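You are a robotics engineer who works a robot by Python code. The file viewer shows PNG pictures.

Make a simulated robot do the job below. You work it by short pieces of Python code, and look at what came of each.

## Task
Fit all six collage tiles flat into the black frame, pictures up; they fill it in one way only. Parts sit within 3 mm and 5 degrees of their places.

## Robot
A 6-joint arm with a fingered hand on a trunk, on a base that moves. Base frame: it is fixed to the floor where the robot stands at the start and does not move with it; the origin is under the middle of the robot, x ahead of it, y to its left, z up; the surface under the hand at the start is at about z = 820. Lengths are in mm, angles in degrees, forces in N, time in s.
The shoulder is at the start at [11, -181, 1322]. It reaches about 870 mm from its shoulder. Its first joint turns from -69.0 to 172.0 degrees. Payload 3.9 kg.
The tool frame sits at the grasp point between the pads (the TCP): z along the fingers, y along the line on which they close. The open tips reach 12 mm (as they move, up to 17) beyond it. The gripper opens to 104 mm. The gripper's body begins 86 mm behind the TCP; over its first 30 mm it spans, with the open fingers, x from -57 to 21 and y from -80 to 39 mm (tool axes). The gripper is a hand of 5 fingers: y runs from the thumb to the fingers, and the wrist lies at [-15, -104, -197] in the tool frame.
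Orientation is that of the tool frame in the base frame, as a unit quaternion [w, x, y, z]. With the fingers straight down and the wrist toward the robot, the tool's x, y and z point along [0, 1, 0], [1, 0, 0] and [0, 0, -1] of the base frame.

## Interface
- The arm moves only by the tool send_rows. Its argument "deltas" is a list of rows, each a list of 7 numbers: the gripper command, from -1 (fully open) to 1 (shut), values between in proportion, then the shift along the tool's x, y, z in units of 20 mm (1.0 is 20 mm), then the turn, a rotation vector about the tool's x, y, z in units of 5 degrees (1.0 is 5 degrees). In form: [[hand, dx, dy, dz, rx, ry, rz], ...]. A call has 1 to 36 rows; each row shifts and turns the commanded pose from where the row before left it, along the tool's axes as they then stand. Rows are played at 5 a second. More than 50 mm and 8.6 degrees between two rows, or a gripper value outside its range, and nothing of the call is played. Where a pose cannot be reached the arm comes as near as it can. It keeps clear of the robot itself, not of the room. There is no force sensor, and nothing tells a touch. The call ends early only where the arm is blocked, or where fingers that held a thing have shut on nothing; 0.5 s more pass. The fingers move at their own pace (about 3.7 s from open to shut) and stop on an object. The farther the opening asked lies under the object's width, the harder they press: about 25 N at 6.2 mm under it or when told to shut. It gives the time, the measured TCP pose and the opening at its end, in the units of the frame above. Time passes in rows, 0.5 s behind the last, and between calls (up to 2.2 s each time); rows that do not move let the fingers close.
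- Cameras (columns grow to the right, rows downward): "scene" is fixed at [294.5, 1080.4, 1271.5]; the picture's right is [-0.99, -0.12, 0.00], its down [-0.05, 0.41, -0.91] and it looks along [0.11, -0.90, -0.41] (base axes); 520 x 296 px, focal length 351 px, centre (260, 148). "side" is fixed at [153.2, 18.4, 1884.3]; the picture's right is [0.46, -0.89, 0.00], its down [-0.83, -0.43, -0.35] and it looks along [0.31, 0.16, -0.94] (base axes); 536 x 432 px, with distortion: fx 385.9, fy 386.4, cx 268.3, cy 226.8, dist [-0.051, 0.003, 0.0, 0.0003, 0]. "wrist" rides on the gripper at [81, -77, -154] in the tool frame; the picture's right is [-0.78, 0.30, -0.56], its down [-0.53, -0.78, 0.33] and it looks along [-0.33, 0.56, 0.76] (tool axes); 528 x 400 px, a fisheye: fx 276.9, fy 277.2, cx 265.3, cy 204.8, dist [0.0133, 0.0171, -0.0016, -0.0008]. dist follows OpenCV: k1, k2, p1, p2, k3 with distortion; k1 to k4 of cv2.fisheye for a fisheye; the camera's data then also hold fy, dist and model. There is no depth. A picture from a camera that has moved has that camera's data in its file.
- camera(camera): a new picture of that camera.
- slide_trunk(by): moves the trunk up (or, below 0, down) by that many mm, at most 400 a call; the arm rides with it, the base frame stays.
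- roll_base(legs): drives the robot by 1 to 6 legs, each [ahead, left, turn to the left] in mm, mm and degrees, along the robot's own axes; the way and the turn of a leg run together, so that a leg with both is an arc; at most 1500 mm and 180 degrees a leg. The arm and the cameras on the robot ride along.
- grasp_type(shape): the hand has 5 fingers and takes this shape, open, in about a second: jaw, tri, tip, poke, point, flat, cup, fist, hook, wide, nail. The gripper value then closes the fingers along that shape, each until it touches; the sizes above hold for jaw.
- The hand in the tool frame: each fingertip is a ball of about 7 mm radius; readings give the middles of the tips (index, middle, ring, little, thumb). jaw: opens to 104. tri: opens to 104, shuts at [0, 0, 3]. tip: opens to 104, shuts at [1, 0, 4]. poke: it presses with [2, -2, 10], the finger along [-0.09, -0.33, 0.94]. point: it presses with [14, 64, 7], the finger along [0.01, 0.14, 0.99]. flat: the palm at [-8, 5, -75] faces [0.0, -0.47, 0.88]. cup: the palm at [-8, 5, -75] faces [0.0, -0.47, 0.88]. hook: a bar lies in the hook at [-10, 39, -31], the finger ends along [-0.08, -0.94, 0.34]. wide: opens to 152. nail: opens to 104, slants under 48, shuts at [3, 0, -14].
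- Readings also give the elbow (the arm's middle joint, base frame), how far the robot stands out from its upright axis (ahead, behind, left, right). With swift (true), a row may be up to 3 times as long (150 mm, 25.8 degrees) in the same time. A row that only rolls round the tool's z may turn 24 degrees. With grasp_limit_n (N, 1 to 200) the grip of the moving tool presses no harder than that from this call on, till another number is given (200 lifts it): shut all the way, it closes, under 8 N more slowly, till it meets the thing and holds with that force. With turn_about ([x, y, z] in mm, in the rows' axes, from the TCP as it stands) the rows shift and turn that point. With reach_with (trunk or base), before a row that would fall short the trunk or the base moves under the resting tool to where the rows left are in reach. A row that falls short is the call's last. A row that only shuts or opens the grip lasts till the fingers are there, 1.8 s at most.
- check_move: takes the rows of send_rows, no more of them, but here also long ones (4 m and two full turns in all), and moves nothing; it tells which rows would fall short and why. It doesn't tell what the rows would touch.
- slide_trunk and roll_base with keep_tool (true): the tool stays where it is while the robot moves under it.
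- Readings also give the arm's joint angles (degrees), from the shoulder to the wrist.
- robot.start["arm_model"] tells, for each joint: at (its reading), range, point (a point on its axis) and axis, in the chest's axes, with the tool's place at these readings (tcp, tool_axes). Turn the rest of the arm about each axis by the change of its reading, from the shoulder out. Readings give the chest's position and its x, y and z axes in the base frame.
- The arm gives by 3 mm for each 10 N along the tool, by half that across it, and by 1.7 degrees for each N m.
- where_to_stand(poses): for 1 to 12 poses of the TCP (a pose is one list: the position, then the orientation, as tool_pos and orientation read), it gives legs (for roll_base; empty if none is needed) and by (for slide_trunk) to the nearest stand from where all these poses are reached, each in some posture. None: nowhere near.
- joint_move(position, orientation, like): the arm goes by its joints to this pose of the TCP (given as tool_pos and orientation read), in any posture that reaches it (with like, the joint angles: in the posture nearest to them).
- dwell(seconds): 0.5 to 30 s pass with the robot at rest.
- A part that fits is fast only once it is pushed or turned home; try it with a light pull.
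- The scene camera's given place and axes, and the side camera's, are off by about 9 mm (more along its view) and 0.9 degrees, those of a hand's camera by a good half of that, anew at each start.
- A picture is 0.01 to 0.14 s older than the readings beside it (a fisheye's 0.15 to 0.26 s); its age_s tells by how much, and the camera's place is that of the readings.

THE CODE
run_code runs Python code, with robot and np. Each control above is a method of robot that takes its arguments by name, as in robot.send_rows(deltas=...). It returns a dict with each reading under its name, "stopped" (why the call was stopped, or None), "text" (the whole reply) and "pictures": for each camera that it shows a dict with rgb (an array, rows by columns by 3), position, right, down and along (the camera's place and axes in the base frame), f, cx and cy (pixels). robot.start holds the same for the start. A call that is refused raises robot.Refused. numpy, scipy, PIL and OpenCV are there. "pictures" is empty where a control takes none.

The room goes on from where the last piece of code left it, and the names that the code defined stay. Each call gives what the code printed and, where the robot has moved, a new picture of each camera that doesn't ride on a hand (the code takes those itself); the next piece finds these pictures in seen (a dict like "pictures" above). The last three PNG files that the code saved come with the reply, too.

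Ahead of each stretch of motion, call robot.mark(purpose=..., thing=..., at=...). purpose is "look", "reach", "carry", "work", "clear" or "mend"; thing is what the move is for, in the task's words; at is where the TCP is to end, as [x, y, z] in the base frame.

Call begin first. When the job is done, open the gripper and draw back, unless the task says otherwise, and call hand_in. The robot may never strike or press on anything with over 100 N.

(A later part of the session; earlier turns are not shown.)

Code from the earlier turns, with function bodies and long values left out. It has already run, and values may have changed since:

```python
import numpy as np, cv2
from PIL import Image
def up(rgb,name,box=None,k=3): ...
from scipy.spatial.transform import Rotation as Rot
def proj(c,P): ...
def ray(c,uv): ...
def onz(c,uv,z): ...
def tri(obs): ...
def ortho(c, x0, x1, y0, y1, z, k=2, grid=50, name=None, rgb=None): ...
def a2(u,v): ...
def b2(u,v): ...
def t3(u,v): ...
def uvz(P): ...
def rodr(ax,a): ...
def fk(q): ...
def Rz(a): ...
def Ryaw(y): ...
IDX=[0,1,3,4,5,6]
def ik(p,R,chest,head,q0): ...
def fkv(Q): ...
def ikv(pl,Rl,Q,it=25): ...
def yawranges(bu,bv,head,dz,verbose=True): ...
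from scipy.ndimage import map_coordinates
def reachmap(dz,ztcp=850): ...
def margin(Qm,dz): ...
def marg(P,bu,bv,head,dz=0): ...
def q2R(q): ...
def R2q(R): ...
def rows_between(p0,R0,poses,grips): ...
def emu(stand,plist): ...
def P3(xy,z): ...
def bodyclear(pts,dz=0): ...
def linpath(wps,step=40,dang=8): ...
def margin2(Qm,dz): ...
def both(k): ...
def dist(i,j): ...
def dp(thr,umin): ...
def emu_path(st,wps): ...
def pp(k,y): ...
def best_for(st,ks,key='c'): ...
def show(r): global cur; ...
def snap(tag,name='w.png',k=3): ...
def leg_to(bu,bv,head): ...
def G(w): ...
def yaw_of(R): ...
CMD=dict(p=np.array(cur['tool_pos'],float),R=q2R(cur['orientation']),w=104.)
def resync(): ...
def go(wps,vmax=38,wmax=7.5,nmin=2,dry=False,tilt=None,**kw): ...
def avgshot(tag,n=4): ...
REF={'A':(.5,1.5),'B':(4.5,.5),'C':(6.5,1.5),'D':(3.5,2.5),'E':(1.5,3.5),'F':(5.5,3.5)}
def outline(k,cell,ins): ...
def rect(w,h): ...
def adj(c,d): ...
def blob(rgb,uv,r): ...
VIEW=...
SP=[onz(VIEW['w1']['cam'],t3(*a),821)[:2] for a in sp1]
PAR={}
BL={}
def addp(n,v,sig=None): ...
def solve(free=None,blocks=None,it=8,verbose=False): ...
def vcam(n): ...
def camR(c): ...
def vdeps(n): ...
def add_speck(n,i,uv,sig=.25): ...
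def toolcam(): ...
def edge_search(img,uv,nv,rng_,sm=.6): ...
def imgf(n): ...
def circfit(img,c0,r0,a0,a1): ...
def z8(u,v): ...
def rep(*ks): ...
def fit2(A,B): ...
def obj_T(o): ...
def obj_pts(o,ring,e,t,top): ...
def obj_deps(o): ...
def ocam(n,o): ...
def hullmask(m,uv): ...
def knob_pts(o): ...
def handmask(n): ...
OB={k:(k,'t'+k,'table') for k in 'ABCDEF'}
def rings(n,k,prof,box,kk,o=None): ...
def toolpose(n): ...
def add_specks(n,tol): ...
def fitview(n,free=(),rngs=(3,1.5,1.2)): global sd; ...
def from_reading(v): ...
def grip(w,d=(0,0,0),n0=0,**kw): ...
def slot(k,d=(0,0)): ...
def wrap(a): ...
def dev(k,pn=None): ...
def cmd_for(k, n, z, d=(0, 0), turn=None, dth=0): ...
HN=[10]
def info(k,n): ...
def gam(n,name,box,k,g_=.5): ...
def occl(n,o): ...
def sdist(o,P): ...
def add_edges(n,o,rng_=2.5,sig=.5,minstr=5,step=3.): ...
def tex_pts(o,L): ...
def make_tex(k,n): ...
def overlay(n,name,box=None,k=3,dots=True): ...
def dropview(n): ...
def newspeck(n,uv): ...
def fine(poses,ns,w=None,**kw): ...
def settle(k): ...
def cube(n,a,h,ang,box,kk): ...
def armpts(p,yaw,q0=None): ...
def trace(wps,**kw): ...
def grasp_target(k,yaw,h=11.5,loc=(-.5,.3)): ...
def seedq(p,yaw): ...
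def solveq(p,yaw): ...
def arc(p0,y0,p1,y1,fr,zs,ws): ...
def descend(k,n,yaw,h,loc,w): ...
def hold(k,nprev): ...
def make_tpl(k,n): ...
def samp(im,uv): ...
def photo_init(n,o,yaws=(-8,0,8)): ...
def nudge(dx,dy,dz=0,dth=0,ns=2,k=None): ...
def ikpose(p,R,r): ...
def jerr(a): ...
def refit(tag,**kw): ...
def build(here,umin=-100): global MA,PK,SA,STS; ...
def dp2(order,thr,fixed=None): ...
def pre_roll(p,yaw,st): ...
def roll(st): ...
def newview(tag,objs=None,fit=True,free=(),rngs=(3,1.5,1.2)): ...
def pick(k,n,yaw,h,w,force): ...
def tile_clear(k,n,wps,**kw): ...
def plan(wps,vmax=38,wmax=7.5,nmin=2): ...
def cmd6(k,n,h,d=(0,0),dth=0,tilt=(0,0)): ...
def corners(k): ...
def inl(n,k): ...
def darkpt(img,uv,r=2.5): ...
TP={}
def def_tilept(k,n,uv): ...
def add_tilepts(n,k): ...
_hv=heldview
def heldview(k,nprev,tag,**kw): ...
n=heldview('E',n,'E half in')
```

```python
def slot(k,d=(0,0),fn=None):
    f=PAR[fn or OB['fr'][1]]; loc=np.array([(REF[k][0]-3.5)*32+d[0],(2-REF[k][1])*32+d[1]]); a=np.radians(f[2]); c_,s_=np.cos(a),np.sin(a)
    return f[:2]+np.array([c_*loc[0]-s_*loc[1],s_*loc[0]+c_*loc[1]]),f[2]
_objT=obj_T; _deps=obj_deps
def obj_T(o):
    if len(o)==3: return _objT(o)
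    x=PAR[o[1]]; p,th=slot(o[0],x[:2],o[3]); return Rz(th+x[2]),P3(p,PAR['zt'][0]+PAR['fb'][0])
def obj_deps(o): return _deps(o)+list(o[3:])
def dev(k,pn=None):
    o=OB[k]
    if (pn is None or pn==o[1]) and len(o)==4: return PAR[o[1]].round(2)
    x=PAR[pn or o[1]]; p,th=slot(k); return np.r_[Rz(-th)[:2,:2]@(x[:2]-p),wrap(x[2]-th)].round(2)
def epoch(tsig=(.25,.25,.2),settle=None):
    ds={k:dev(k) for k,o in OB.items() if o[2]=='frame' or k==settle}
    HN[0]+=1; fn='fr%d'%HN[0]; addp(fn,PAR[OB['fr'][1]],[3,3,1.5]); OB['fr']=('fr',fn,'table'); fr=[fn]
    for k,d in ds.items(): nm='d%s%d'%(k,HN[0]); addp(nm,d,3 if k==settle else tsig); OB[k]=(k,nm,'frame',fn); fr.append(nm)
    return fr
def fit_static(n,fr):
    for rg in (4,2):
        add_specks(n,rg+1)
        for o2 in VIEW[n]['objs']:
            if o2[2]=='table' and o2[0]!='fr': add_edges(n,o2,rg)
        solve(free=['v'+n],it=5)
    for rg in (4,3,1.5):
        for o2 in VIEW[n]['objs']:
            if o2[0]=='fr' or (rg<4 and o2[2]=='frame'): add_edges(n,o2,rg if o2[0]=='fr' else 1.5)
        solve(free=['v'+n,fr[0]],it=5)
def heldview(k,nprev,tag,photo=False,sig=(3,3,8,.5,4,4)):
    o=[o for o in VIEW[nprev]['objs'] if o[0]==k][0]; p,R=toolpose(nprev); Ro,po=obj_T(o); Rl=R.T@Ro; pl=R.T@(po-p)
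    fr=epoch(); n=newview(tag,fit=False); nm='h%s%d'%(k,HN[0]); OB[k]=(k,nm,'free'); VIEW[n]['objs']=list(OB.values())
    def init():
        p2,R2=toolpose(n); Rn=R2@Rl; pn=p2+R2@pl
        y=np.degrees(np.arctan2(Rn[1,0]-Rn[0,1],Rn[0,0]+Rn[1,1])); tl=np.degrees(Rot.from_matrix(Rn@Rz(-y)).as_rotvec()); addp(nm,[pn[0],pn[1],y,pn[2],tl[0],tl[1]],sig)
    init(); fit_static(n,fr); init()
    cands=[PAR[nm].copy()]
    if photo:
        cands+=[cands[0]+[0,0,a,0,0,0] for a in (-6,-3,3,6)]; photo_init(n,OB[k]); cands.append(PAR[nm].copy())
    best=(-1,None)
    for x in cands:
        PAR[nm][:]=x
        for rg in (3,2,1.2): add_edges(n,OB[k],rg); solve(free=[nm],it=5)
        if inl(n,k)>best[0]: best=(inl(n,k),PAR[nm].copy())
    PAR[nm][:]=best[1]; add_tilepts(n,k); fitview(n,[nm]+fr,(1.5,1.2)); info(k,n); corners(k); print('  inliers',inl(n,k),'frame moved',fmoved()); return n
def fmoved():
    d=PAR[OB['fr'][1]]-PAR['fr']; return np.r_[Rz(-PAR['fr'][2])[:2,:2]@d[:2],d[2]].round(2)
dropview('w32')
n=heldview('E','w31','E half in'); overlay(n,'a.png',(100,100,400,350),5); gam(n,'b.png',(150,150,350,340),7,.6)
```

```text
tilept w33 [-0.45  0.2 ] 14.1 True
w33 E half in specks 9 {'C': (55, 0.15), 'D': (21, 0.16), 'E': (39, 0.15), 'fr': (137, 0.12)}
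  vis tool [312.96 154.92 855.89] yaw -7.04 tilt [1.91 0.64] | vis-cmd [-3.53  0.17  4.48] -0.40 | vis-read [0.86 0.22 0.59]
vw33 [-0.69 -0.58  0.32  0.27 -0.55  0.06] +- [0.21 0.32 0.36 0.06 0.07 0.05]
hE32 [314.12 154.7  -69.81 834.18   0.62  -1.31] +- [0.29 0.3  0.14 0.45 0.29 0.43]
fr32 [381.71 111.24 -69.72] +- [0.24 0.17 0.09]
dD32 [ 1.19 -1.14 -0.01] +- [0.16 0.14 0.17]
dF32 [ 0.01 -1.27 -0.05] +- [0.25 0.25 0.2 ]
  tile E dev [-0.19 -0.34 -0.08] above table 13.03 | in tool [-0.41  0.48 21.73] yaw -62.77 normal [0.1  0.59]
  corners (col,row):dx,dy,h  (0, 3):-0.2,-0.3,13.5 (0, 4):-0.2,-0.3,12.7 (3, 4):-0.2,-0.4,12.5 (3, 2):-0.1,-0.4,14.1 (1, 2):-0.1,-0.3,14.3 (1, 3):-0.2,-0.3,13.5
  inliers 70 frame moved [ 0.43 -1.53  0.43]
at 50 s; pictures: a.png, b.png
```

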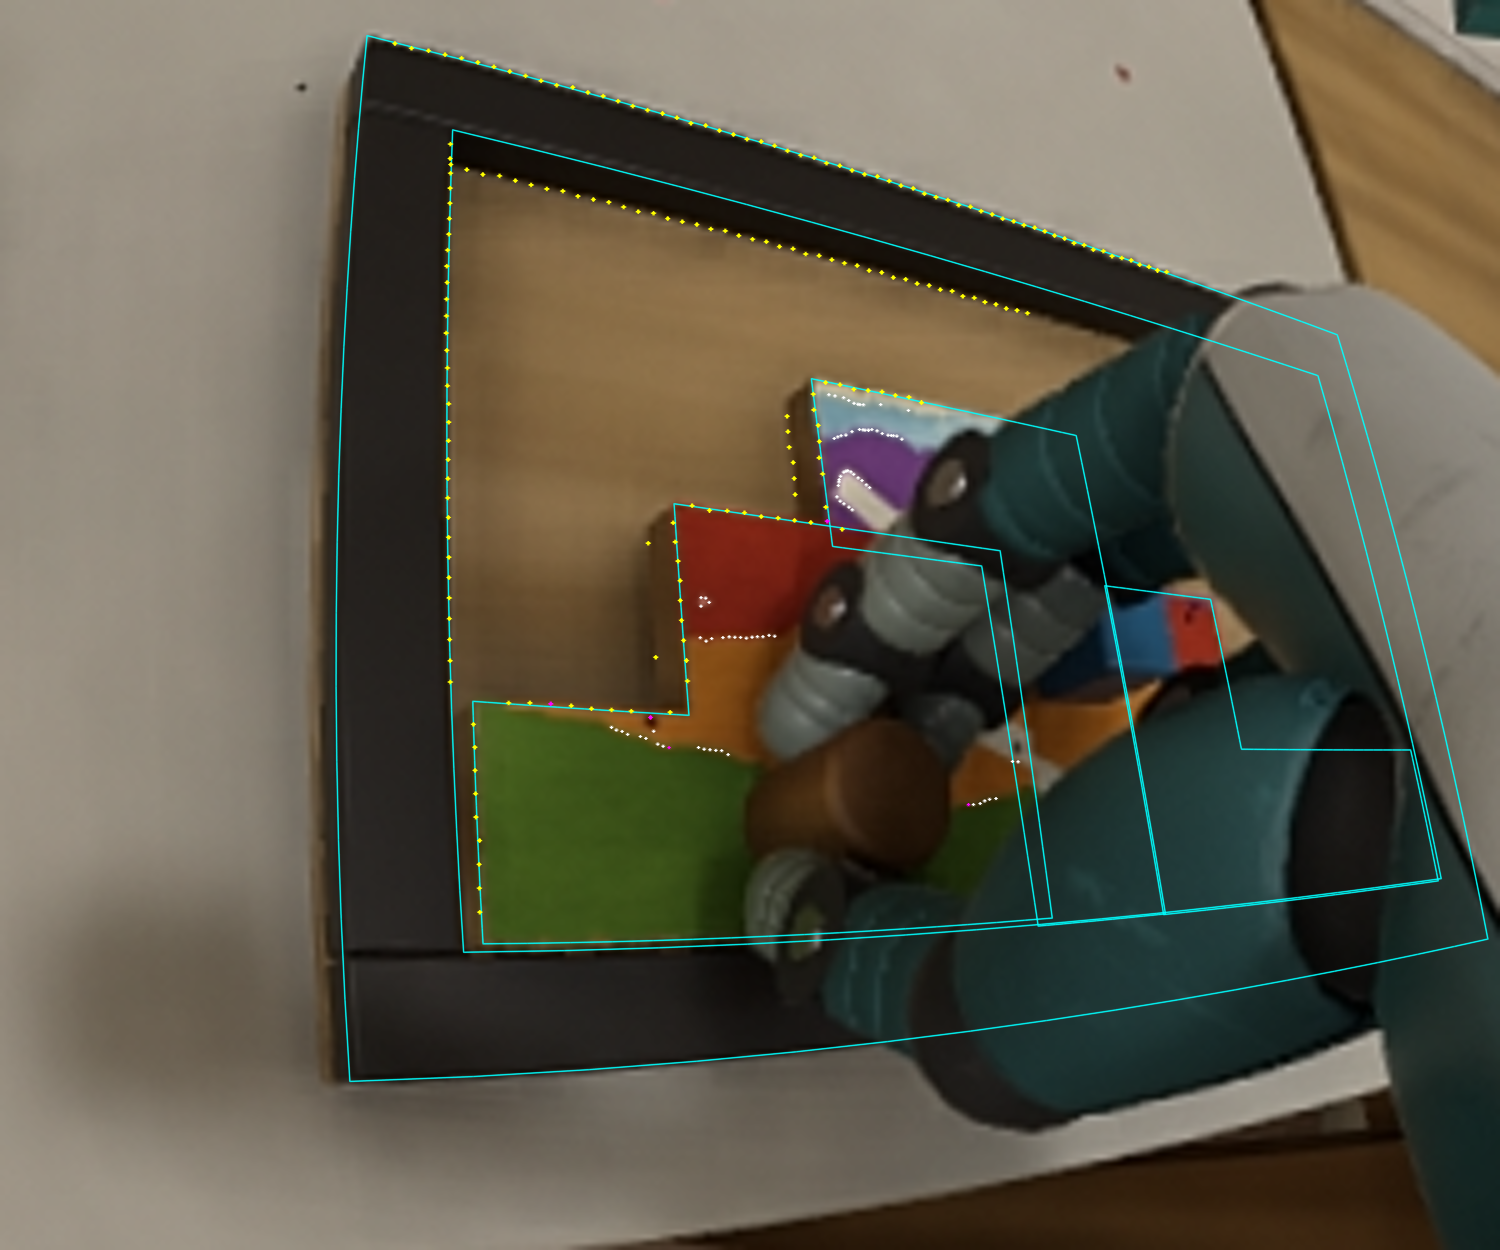

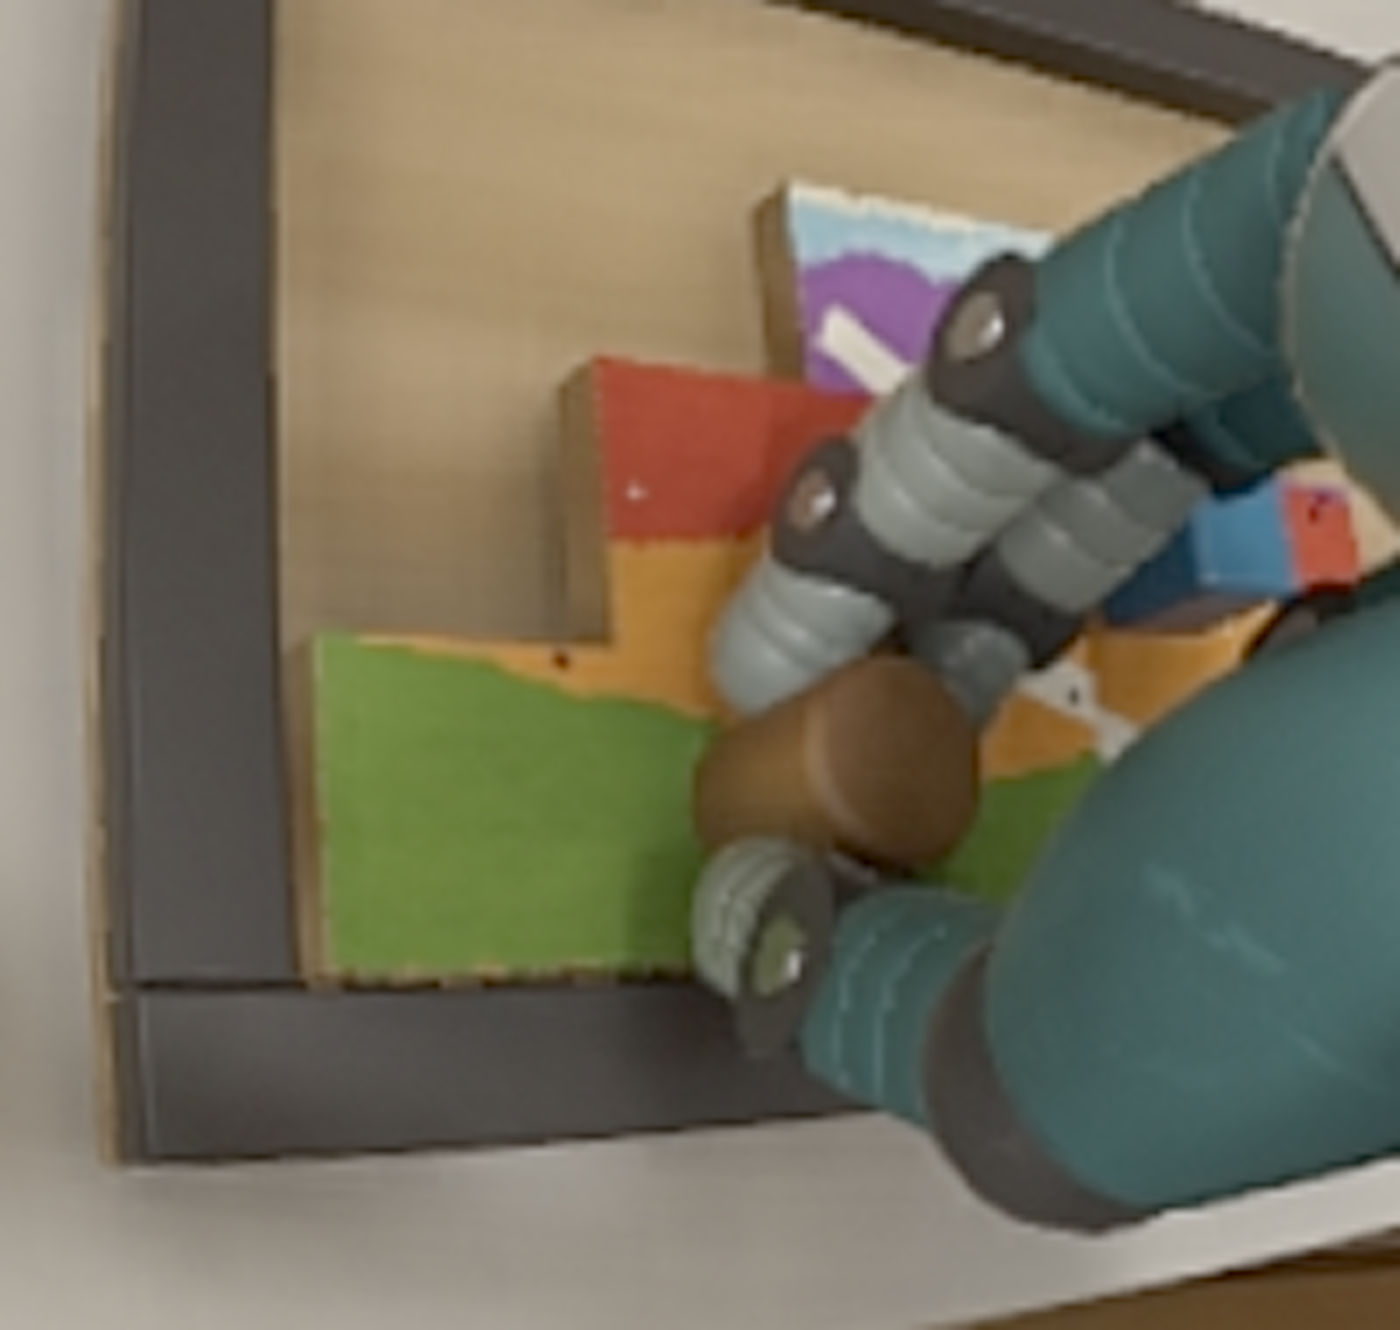

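```python
def lay(dx,dy,dz): return Rz(PAR[OB['fr'][1]][2])@[dx,dy,dz]
p0,R0=CMD['p'].copy(),CMD['R'].copy()
r=fine([(p0+lay(.4,-.6,0),R0),(p0+lay(.5,-.6,-2),R0)],[2,3])
n=heldview('E',n,'E lower'); overlay(n,'a.png',(150,150,350,340),7); jerr(n);
```

```text
t 51.6 pos [312.5, 153.9, 852.9] yaw -7.06 zaxis [ 0.0229  0.0043 -0.9997] w 10.7 stopped None base [-144.7, 134.1, 55.1] q [-23.1, 11.4, 0.0, 119.4, -25.0, -80.6, 69.1] chestz 1322.3
[[7.5, 12.0, 4.2], [-8.4, 11.8, 4.1], [-24.7, -5.6, -65.2], [-36.6, -5.4, -71.0], [0.8, -14.4, 3.1]]
  tilept w34 [-0.25  0.2 ] 14.2 True
w34 E lower specks 8 {'C': (55, 0.12), 'D': (22, 0.14), 'E': (40, 0.16), 'fr': (161, 0.11)}
  vis tool [312.99 154.33 853.05] yaw -7.14 tilt [1.28 0.19] | vis-cmd [-3.12  0.26  3.65] -0.50 | vis-read [0.49 0.43 0.15]
vw34 [ 0.96  0.68  0.22 -0.05  0.12 -0.1 ] +- [0.22 0.31 0.28 0.06 0.07 0.05]
hE33 [313.86 153.96 -69.84 831.44   0.22  -0.68] +- [0.27 0.27 0.13 0.44 0.29 0.41]
fr33 [381.2  111.36 -69.83] +- [0.21 0.16 0.08]
dD33 [ 1.03 -1.06  0.01] +- [0.15 0.13 0.17]
dF33 [ 0.01 -1.27 -0.05] +- [0.25 0.25 0.2 ]
  tile E dev [ 0.79 -0.51 -0.01] above table 10.28 | in tool [-0.39  0.45 21.62] yaw -62.70 normal [0.04 0.6 ]
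  corners (col,row):dx,dy,h  (0, 3):0.8,-0.5,10.5 (0, 4):0.8,-0.5,10.1 (3, 4):0.8,-0.5,10.1 (3, 2):0.8,-0.5,10.9 (1, 2):0.8,-0.5,10.9 (1, 3):0.8,-0.5,10.5
  inliers 70 frame moved [ 0.15 -1.97  0.33]
  qcmd [-22.65  12.92 118.   -23.16 -80.09  69.61] vis-cmd [-0.07 -0.97  0.7  -1.22 -0.54 -0.19]
at 52 s; pictures: scene, side, a.png
```

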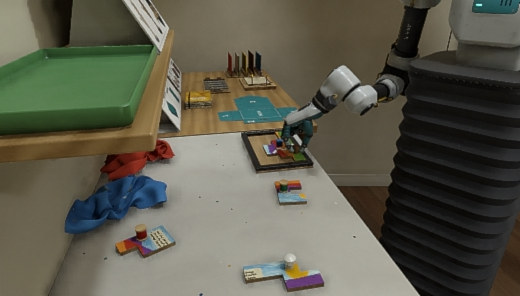

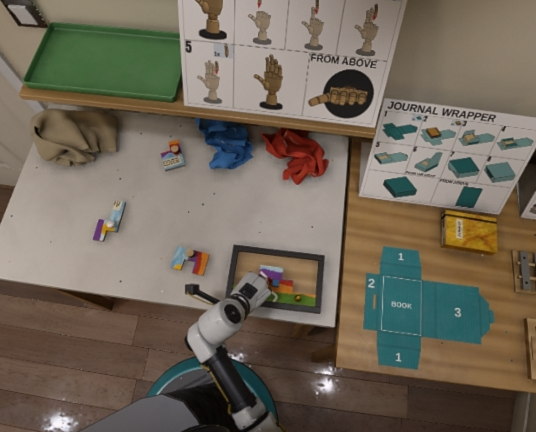

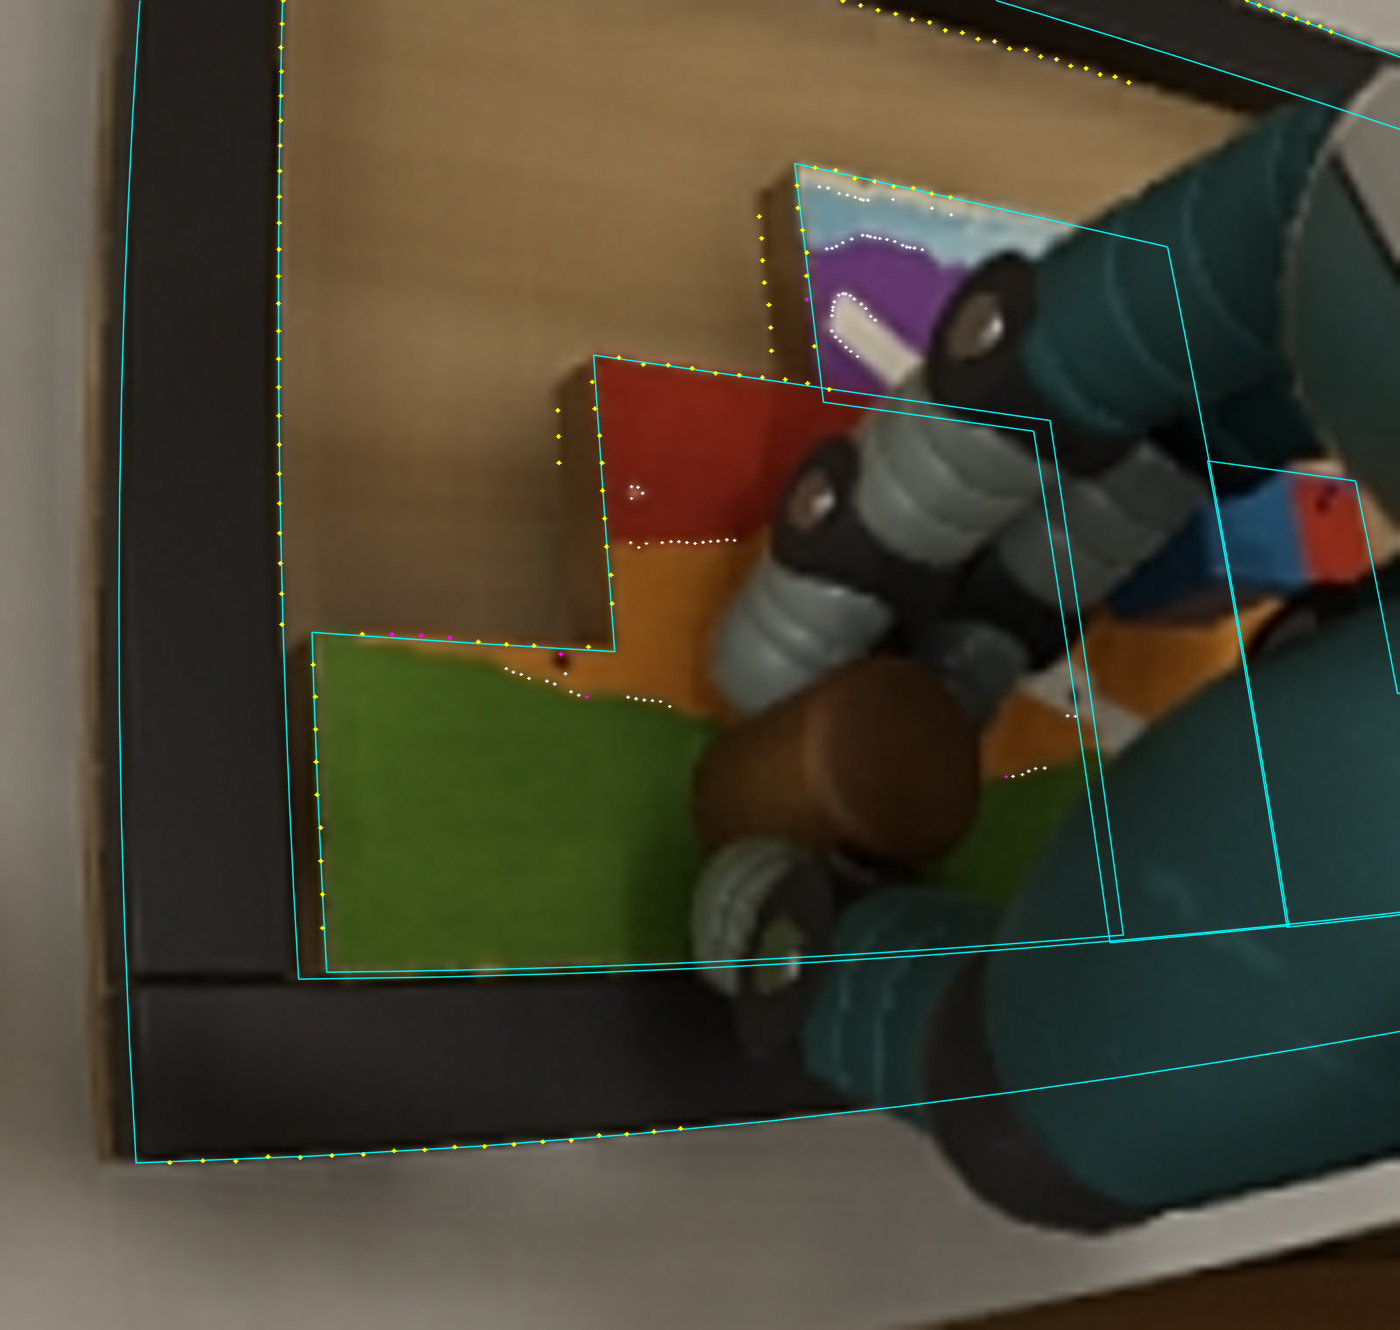

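```python
r=fine([(CMD['p']+lay(.2,.1,-3.7),CMD['R'])],[3])
n=heldview('E',n,'E down')
if PAR[OB['E'][1]][3]-PAR['zt'][0]<8.2:
    robot.mark(purpose='clear',thing='green collage tile with the cork knob',at=[float(a) for a in (CMD['p']+[0,0,35]).round()])
    r=grip(34)
def refit(tag,settle=None,tsig=(.7,.7,.5)):
    fr=epoch(tsig,settle); n=newview(tag,fit=False); fit_static(n,fr); fitview(n,fr,(2.5,1.5,1.2))
    print({k:dev(k) for k,o in OB.items() if o[2]=='frame'},'frame moved',fmoved()); return n
if CMD['w']>0: n=refit('E released','E')
overlay(n,'a.png',(100,100,400,350),5)
```

```text
t 52.4 pos [313.2, 153.9, 848.5] yaw -7.06 zaxis [ 0.0229  0.0043 -0.9997] w 10.7 stopped None base [-144.7, 134.1, 55.1] q [-23.1, 11.4, 0.0, 118.8, -25.1, -80.1, 69.4] chestz 1322.3
[[7.5, 12.0, 4.2], [-8.4, 11.8, 4.1], [-24.7, -5.6, -65.2], [-36.6, -5.4, -71.0], [0.8, -14.4, 3.1]]
  tilept w35 [-0.15  0.15] 14.8 True
w35 E down specks 8 {'C': (55, 0.1), 'D': (25, 0.12), 'E': (46, 0.17), 'fr': (162, 0.1)}
  vis tool [313.07 154.13 849.56] yaw -7.12 tilt [1.34 0.2 ] | vis-cmd [-3.2   0.21  3.86] -0.48 | vis-read [-0.13  0.23  1.06]
vw35 [ 0.1   0.38  1.08 -0.02  0.03 -0.09] +- [0.21 0.3  0.27 0.06 0.07 0.04]
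hE34 [313.94 153.72 -69.77 828.01   0.12  -0.65] +- [0.26 0.26 0.13 0.43 0.29 0.4 ]
fr34 [381.24 111.46 -69.81] +- [0.21 0.16 0.08]
dD34 [ 0.94 -0.98  0.06] +- [0.14 0.13 0.16]
dF34 [ 0.01 -1.27 -0.05] +- [0.25 0.25 0.2 ]
  tile E dev [ 1.1  -0.57  0.03] above table 6.86 | in tool [-0.44  0.43 21.57] yaw -62.65 normal [0.17 0.68]
  corners (col,row):dx,dy,h  (0, 3):1.1,-0.6,6.9 (0, 4):1.1,-0.6,6.6 (3, 4):1.1,-0.5,6.8 (3, 2):1.1,-0.6,7.5 (1, 2):1.1,-0.6,7.4 (1, 3):1.1,-0.6,7.0
  inliers 76 frame moved [ 0.07 -1.89  0.35]
t 54.0 pos [312.0, 153.7, 849.8] yaw -7.14 zaxis [ 0.0201  0.0044 -0.9998] w 35.9 stopped None base [-144.7, 134.1, 55.1] q [-23.2, 11.4, 0.0, 119.0, -25.0, -80.3, 69.3] chestz 1322.3
[[8.0, 23.7, 4.4], [-9.0, 23.5, 4.6], [-25.3, -7.0, -56.2], [-35.6, -9.3, -62.3], [0.0, -28.9, 2.9]]
w36 E released specks 7 {'C': (53, 0.15), 'D': (23, 0.08), 'E': (47, 0.18), 'fr': (146, 0.13)}
  vis tool [312.34 153.69 849.35] yaw -7.11 tilt [1.22 0.25] | vis-cmd [-3.93 -0.23  3.65] -0.47 | vis-read [ 0.34 -0.01 -0.45]
vw36 [ 0.27  0.27 -0.64 -0.1  -0.03 -0.01] +- [0.21 0.31 0.33 0.06 0.07 0.05]
fr35 [381.25 111.24 -69.79] +- [0.24 0.17 0.08]
dD35 [ 1.2  -0.84  0.34] +- [0.21 0.22 0.28]
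dE35 [ 0.36 -1.14  0.11] +- [0.15 0.13 0.14]
dF35 [ 0.01 -1.27 -0.05] +- [0.7 0.7 0.5]
{'D': array([ 1.2 , -0.84,  0.34]), 'E': array([ 0.36, -1.14,  0.11]), 'F': array([ 0.01, -1.27, -0.05])} frame moved [ 0.29 -1.96  0.37]
at 54 s; pictures: scene, side, a.png
```

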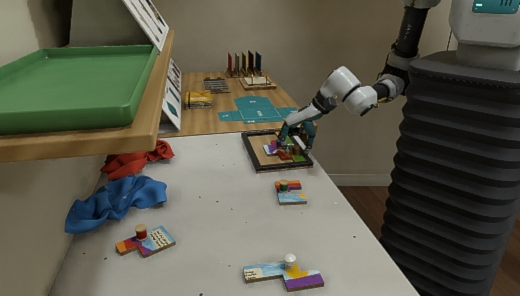

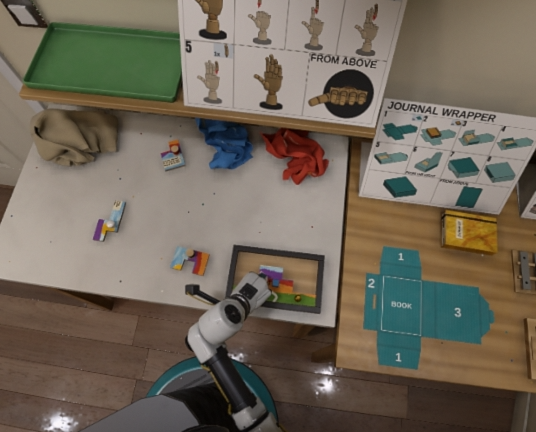

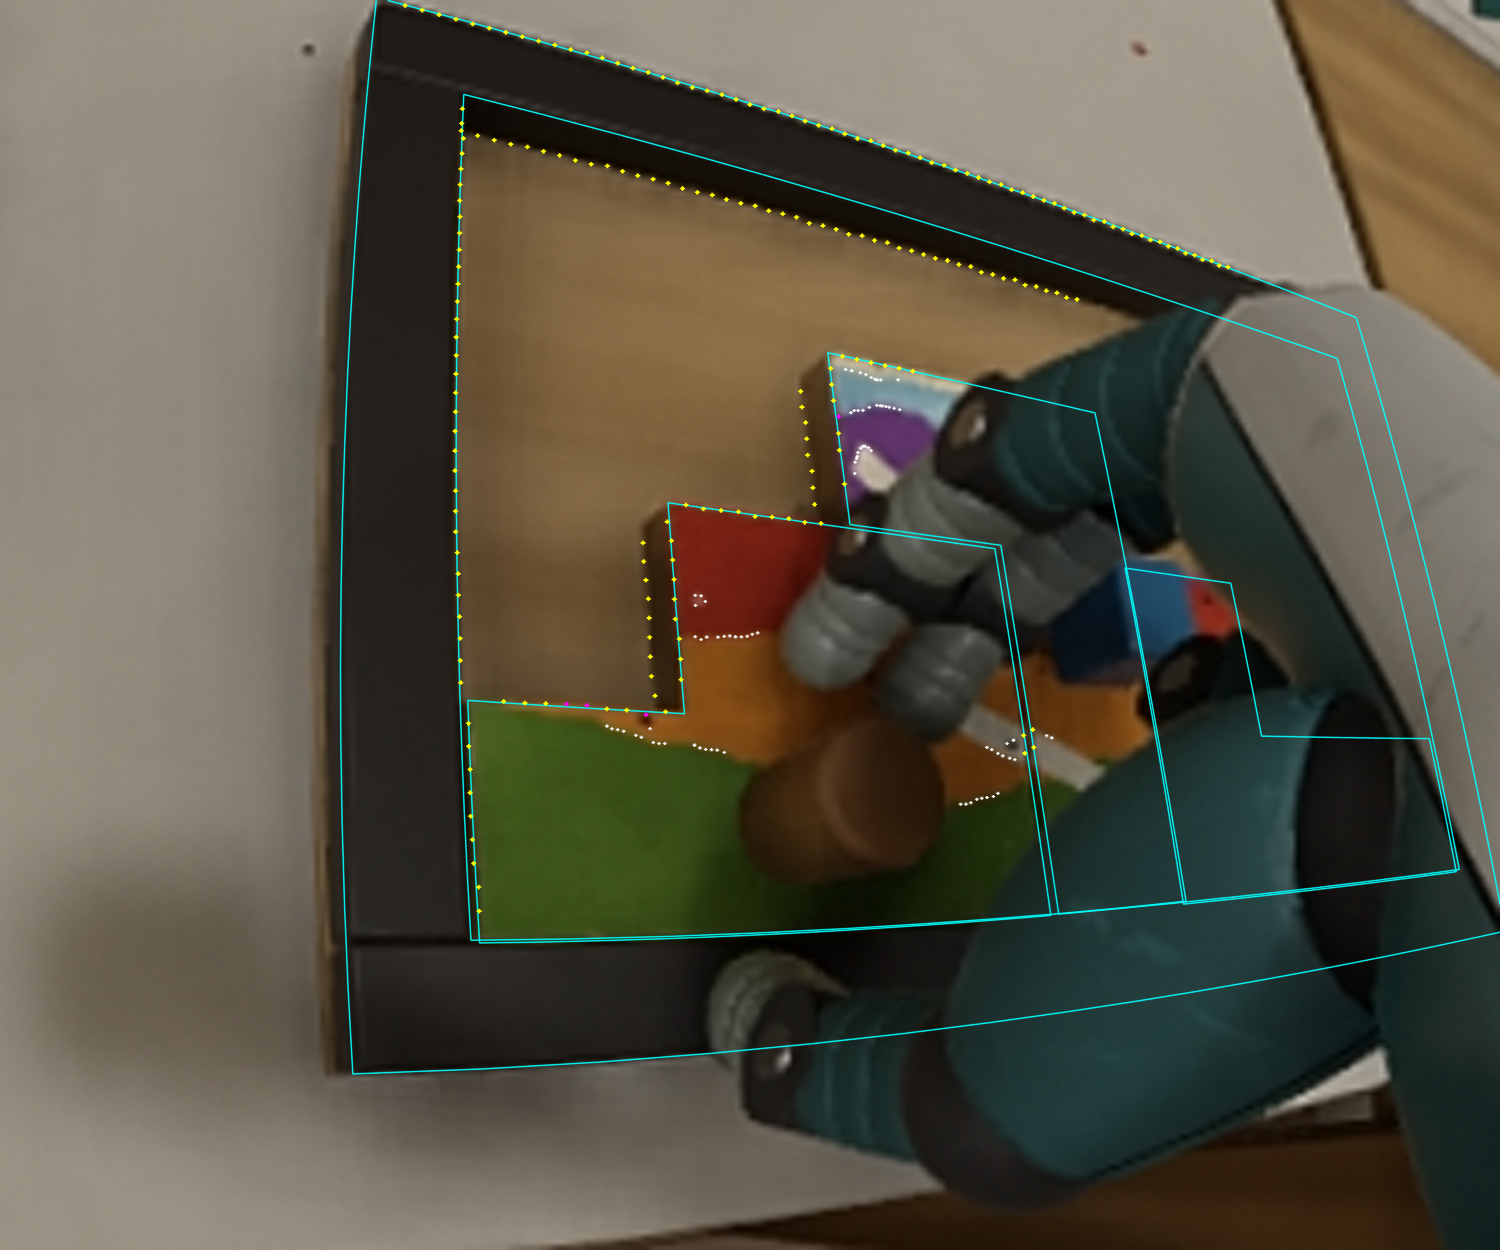

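```python
for y in (55,60,65,70,75,80):
    tg=grasp_target('B',y,12); out=[]
    for p,yy in ((tg,y),(P3(slot('B')[0],850),y+91),(P3(slot('B')[0],895),y+91)):
        q,e,P=solveq(p,yy); out.append('%s e%.1f bc%d'%(q[IDX].round(),e,bodyclear(fkv(q[None])[2])[0]))
    print(y,*out)
yB=68; tg=grasp_target('B',yB,12); p0=CMD['p'].copy(); y0=yaw_of(CMD['R']); OFF=np.array([3,0.5,-3.])
wps=[(p0+[0,0,24],y0,34)]+arc(p0+[0,0,40],y0,tg+[0,0,40],yB,[.1,.35,.7],[888,892,890],[34,38,44])+[(tg+OFF+[0,0,40],yB,46)]
trace(wps); go(wps,dry=True)
```

```text
55 [ 38. -13.  47. -17. -49.  12.] e0.0 bc59 [   6.   54.   69.   89.  -95. -108.] e0.0 bc187 [   2.   61.   77.   97.  -94. -102.] e0.0 bc205
60 [ 38. -12.  48. -12. -50.   4.] e0.0 bc60 [   9.   52.   68.   85. -100. -112.] e0.0 bc183 [   5.   59.   76.   94.  -99. -106.] e0.0 bc200
65 [ 39. -11.  48.  -7. -51.  -3.] e0.0 bc63 [  11.   50.   66.   82. -103. -116.] e0.0 bc179 [   8.   57.   75.   91. -103. -110.] e0.0 bc195
70 [ 39. -10.  49.  -2. -51. -10.] e0.0 bc66 [  14.   49.   65.   78. -107. -121.] e0.0 bc176 [  10.   55.   74.   87. -107. -114.] e0.0 bc191
75 [ 40.  -9.  48.   3. -53. -17.] e0.0 bc70 [  15.   47.   64.   75. -110. -125.] e0.0 bc173 [  12.   53.   73.   84. -111. -118.] e0.0 bc187
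80 [ 41.  -8.  47.   8. -54. -24.] e0.0 bc75 [  17.   46.   63.   71. -113. -130.] e0.0 bc170 [  14.   51.   72.   80. -115. -122.] e0.0 bc183
[316. 154. 861.  -7.  34.] [-22.  14.   0. 120. -21. -83.  69.] 0.0 elbow [ -10.  -89. 1015.] wrist [ 249.   72. 1058.] fore [ 226.  121. 1025.]
[323. 168. 882.  -4.  34.] [-19.  15.   0. 122. -19. -86.  65.] 0.0 elbow [   4.  -83. 1012.] wrist [ 258.   79. 1079.] fore [ 236.  129. 1048.]
[336. 202. 889.   2.  34.] [-14.  13.   0. 120. -18. -85.  57.] 0.0 elbow [  25.  -58. 1003.] wrist [ 280.   95. 1086.] fore [ 259.  147. 1058.]
[349. 237. 891.   9.  35.] [ -8.  11.   0. 116. -16. -83.  49.] 0.0 elbow [ 44. -31. 998.] wrist [ 302.  112. 1088.] fore [ 282.  167. 1063.]
[358. 273. 892.  15.  37.] [ -3.   9.   0. 112. -15. -81.  42.] 0.0 elbow [ 61.  -4. 996.] wrist [ 323.  132. 1089.] fore [ 303.  188. 1068.]
[361. 310. 892.  21.  38.] [  2.   6.   0. 107. -14. -79.  35.] 0.0 elbow [ 74.  26. 996.] wrist [ 339.  154. 1089.] fore [ 319.  212. 1072.]
[360. 347. 892.  27.  40.] [  7.   3.   0. 103. -14. -77.  28.] 0.0 elbow [ 85.  56. 999.] wrist [ 354.  179. 1089.] fore [ 332.  237. 1076.]
[359. 384. 891.  33.  41.] [ 11.   1.   0.  98. -13. -75.  22.] 0.0 elbow [  96.   83. 1004.] wrist [ 368.  204. 1089.] fore [ 346.  262. 1079.]
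[357. 422. 891.  39.  43.] [ 16.  -2.   0.  92. -12. -72.  16.] 0.0 elbow [ 109.  108. 1013.] wrist [ 383.  230. 1088.] fore [ 360.  288. 1081.]
[355. 459. 890.  44.  44.] [ 20.  -3.   0.  86. -10. -70.  11.] 0.0 elbow [ 123.  131. 1024.] wrist [ 399.  257. 1087.] fore [ 374.  314. 1084.]
[350. 495. 889.  50.  45.] [ 25.  -5.   0.  79.  -8. -67.   6.] 0.0 elbow [ 136.  152. 1037.] wrist [ 412.  284. 1086.] fore [ 386.  341. 1085.]
[338. 531. 887.  56.  45.] [ 29.  -7.   0.  72.  -7. -65.   1.] 0.0 elbow [ 146.  174. 1052.] wrist [ 421.  314. 1085.] fore [ 392.  370. 1086.]
[323. 565. 885.  62.  46.] [ 34.  -9.   0.  65.  -6. -62.  -3.] 0.0 elbow [ 155.  194. 1068.] wrist [ 426.  344. 1082.] fore [ 395.  398. 1086.]
[313. 586. 884.  66.  46.] [ 37. -10.   0.  60.  -5. -60.  -6.] 0.0 elbow [ 160.  206. 1079.] wrist [ 428.  363. 1081.] fore [ 396.  417. 1086.]
[307. 597. 883.  67.  46.] [ 38. -11.   0.  57.  -4. -59.  -7.] 0.0 elbow [ 164.  213. 1086.] wrist [ 429.  373. 1080.] fore [ 397.  427. 1086.]
[305. 600. 883.  68.  46.] [ 39. -11.   0.  56.  -4. -58.  -8.] 0.0 elbow [ 165.  215. 1088.] wrist [ 430.  376. 1080.] fore [ 397.  430. 1086.]
16 rows; every row is in reach
[[316.3 153.9 860.6  -6.6  34. ]
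 [322.9 168.1 881.8  -3.9  34. ]
 [336.3 201.9 888.7   2.4  34.1]
 [348.5 237.  890.7   8.7  35.1]
 [358.1 272.9 891.8  14.8  36.8]
 [360.9 310.  892.   21.   38.3]
 [360.3 347.2 891.8  27.   39.8]
 [359.1 384.4 891.4  32.8  41.4]
 [357.2 421.5 890.8  38.6  42.8]
 [354.8 458.7 890.1  44.5  43.8]
 [349.6 495.4 889.1  50.5  44.6]
 [338.4 530.9 887.4  56.3  45.2]
 [323.4 564.9 885.3  62.   45.7]
 [312.9 585.8 883.8  65.5  45.9]
 [307.2 596.7 883.   67.4  46. ]
 [305.3 600.3 882.7  68.   46. ]]
at 54 s; pictures: scene, side
```

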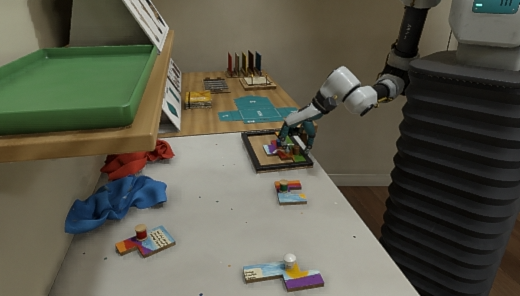

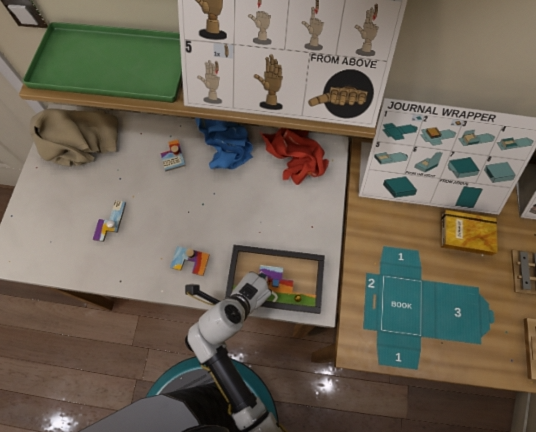

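```python
yB=60; tg=grasp_target('B',yB,12)
wps=[(p0+[0,0,24],y0,34)]+arc(p0+[0,0,40],y0,tg+[0,0,40],yB,[.1,.35,.7],[888,892,890],[34,38,44])+[(tg+OFF+[0,0,40],yB,48)]
robot.mark(purpose='reach',thing='sky collage tile with the white knob',at=[float(a) for a in tg.round()])
r=go(wps,vmax=42)
```

```text
t 58.1 pos [303.7, 597.9, 886.2] yaw 59.62 zaxis [ 0.003   0.0033 -1.    ] w 45.2 stopped None base [-144.7, 134.1, 55.1] q [36.4, -13.3, 0.0, 59.3, -12.5, -58.9, 2.7] chestz 1320.7
15 rows; cmd [305.32 600.34 882.72] err [-1.62 -2.44  3.48]
at 58 s; pictures: scene, side
```

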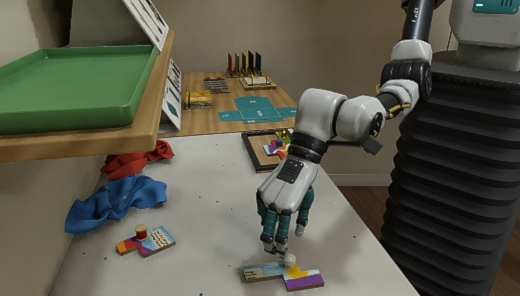

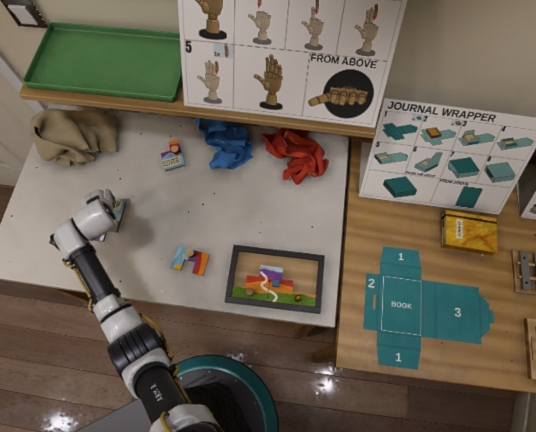

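```python
n=newview('B hover',rngs=(4,2,1.2)); fitview(n,['tB'],(1.5,1.2)); overlay(n,'a.png',None,3)
make_tex('B',n); make_tpl('B',n)
Image.fromarray(np.vstack([rings(a,'B',[(6.5,0),(6.5,6),(11,11),(11.5,18),(.3,23)],25,10) for a in (n,'w27')])).save('b.png')
```

```text
w37 B hover specks 2 {'B': (97, 0.11)}
  vis tool [304.63 600.99 885.98] yaw 59.68 tilt [0.15 0.21] | vis-cmd [-0.7   0.65  3.26] -0.32 | vis-read [ 0.93  3.09 -0.22]
vw37 [ 0.91  2.77 -0.28  0.1  -0.01  0.03] +- [0.49 0.5  0.36 0.12 0.13 0.06]
w37 B hover specks 2 {'B': (98, 0.11)}
  vis tool [304.33 600.92 885.87] yaw 59.65 tilt [0.16 0.18] | vis-cmd [-0.99  0.58  3.14] -0.35 | vis-read [ 0.63  3.02 -0.33]
vw37 [ 0.57  2.85 -0.41  0.07 -0.02 -0.01] +- [0.49 0.5  0.35 0.12 0.12 0.06]
tB [ 302.53  599.7  -160.57] +- [0.11 0.06 0.07]
tex B 178
at 58 s; pictures: a.png, b.png
```

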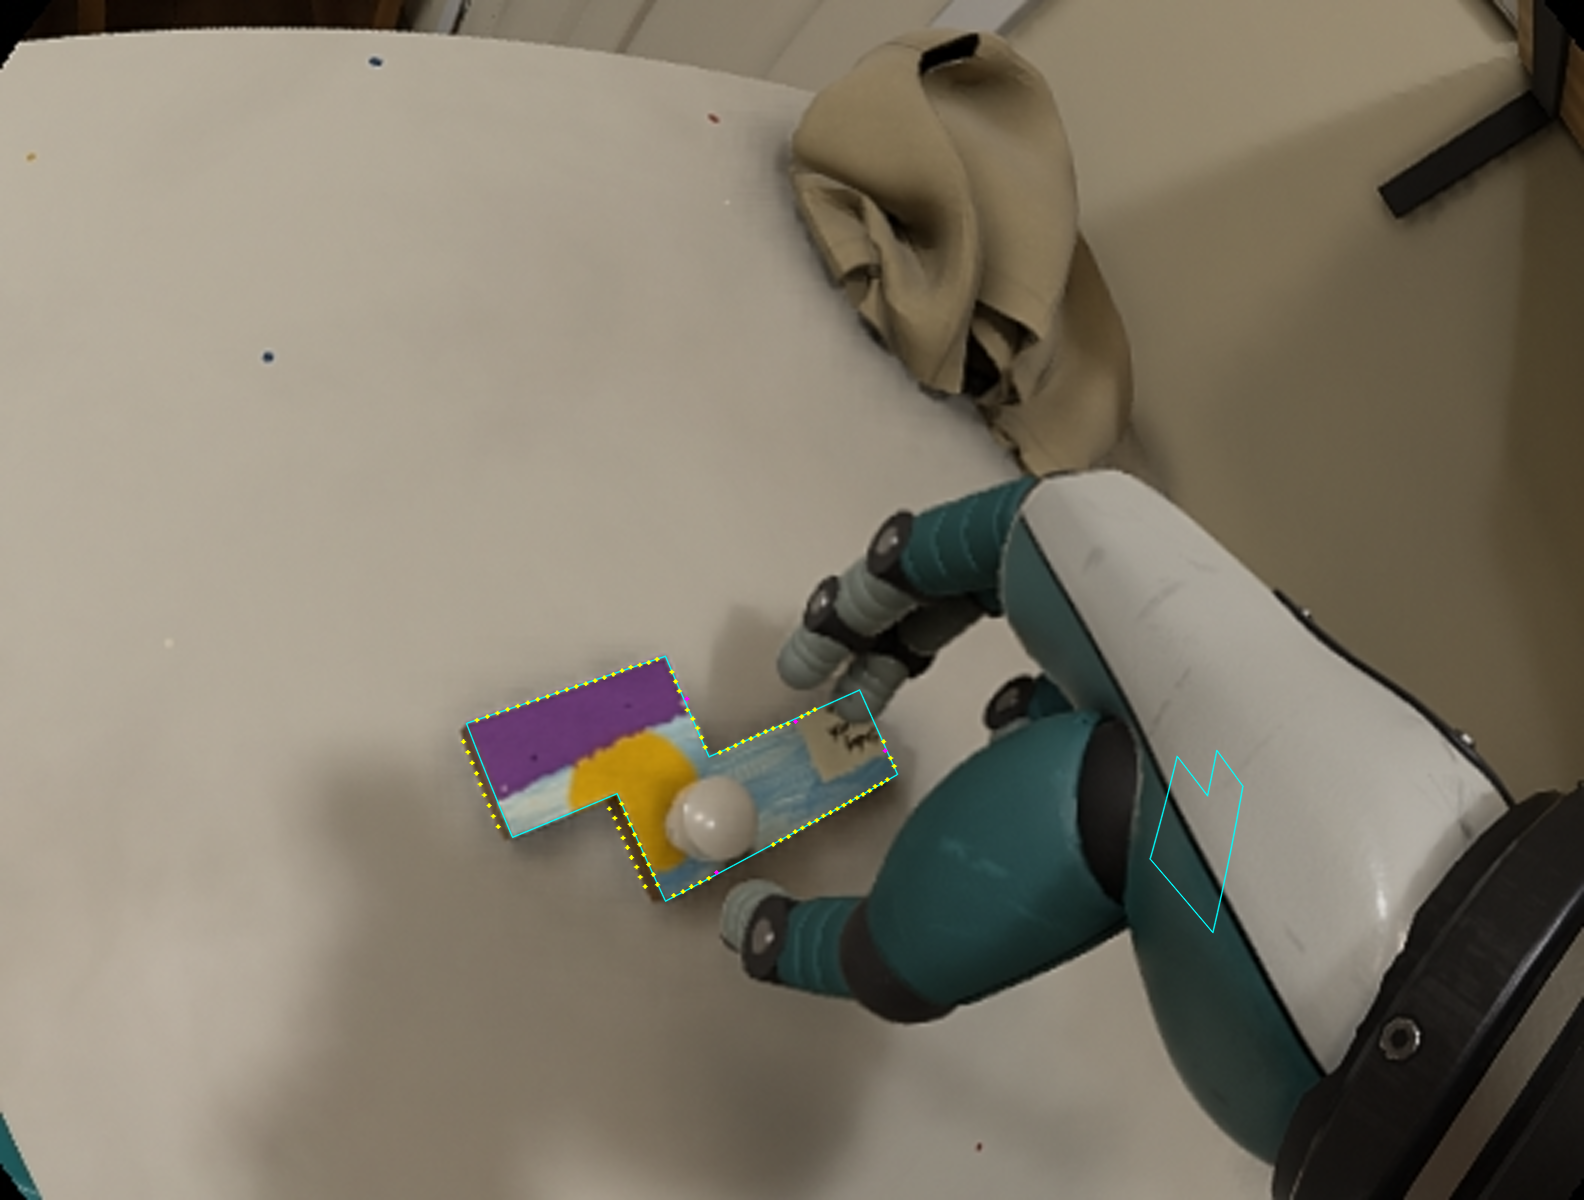

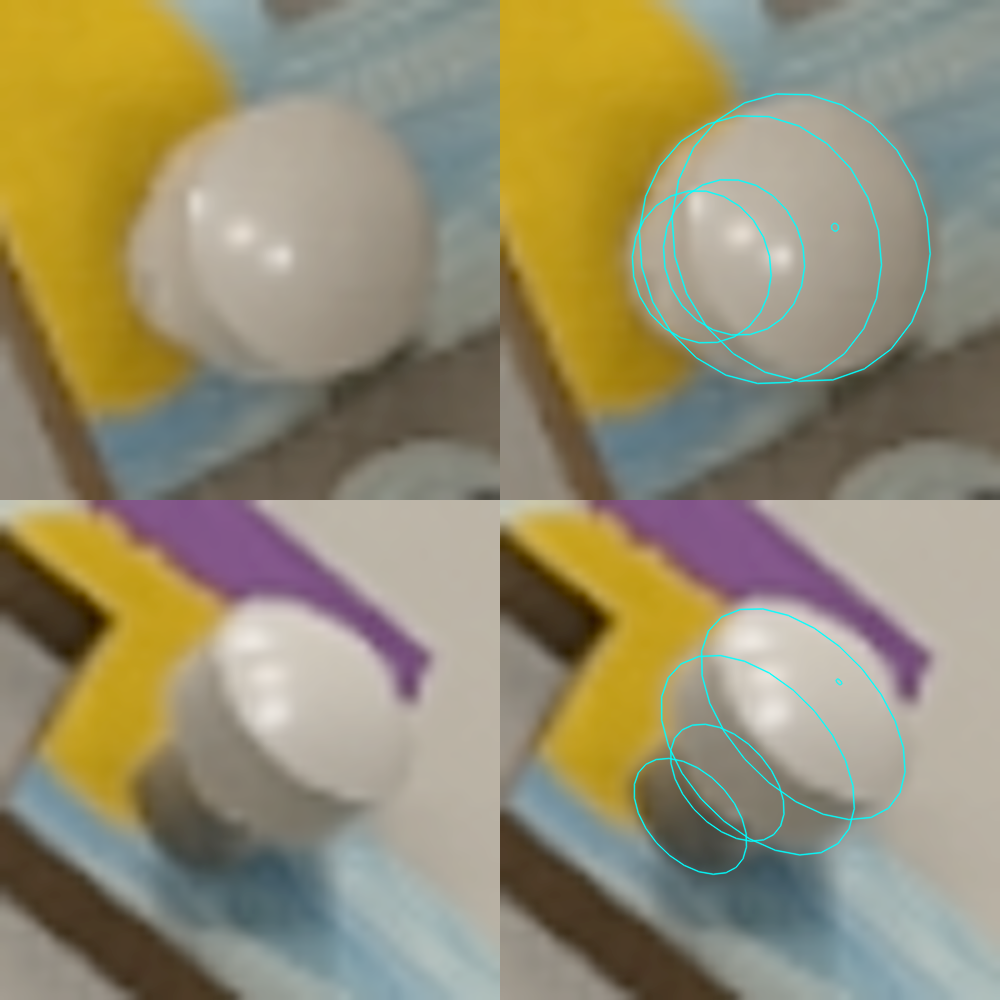

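```python
for a in [(268,357),(376,62),(713,118),(31,157),(169,643)]: newspeck(n,t3(*a))
add_specks(n,2); add_specks('w24',2); add_specks('w26',2); solve(free=['sp%d'%i for i in range(len(SP)-5,len(SP))]+['v'+n],it=3)
def pick(k,n,yaw,h,w,force):
    r=descend(k,n,yaw,h,(0,0),w)
    if r is None: return n
    n=newview(k+' at',rngs=(4,2,1.2)); p,R=toolpose(n); loc=R.T@(P3(PAR['t'+k],PAR['zt'][0]+PAR['th'][0])-p); print('knob in tool',loc.round(2))
    if np.abs(loc[:2]).max()<4.5:
        r=grip(0,R@[loc[0],loc[1],loc[2]-h-3.7]*.7,grasp_limit_n=force)
        n=hold(k,n)
    return n
n=pick('B',n,yB,14.5,38,18); overlay(n,'a.png',(130,160,350,370),6)
```

```text
t 59.6 pos [301.9, 599.4, 847.5] yaw 60.09 zaxis [ 0.0005  0.0019 -1.    ] w 39.4 stopped None base [-144.7, 134.1, 55.1] q [36.5, -12.7, 0.0, 51.9, -12.4, -51.7, 3.6] chestz 1320.7
6 rows; cmd [303.47 599.07 845.07] err [-1.57  0.33  2.43]
w38 B at specks 6 {'B': (60, 0.08)}
  vis tool [302.03 599.36 847.45] yaw 60.15 tilt [-0.02  0.11] | vis-cmd [-1.44  0.29  2.38] -0.19 | vis-read [ 0.13 -0.04 -0.05]
vw38 [ 0.03  0.11 -0.1  -0.02 -0.03 -0.05] +- [0.25 0.2  0.2  0.06 0.07 0.03]
knob in tool [-0.28  0.52 17.42]
t 61.7 pos [302.0, 599.5, 847.7] yaw 60.09 zaxis [ 0.0005  0.0019 -1.    ] w 16.5 stopped None base [-144.7, 134.1, 55.1] q [36.5, -12.6, 0.0, 51.8, -12.3, -51.7, 3.5] chestz 1320.7
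[[6.9, 12.7, 3.2], [-9.6, 14.6, 3.9], [-25.2, -7.5, -61.8], [-35.6, -6.8, -67.8], [-0.2, -15.1, 1.9]]
w39 grip B specks 6 {'B': (58, 0.12)}
  vis tool [301.75 599.9  847.3 ] yaw 60.16 tilt [-0.04  0.11] | vis-cmd [-2.08  0.61  1.69] -0.18 | vis-read [-0.25  0.4  -0.4 ]
vw39 [-0.34  0.52 -0.44 -0.   -0.02 -0.06] +- [0.36 0.27 0.24 0.06 0.08 0.04]
hB36 [ 303.56  599.62 -161.01  821.23   -0.46   -0.13] +- [0.23 0.19 0.09 0.31 0.41 0.32]
  tile B dev [-517.15   47.83  -91.23] above table 0.08 | in tool [-1.75  0.63 26.07] yaw 138.82 normal [0.42 0.41]
at 62 s; pictures: scene, side, a.png
```

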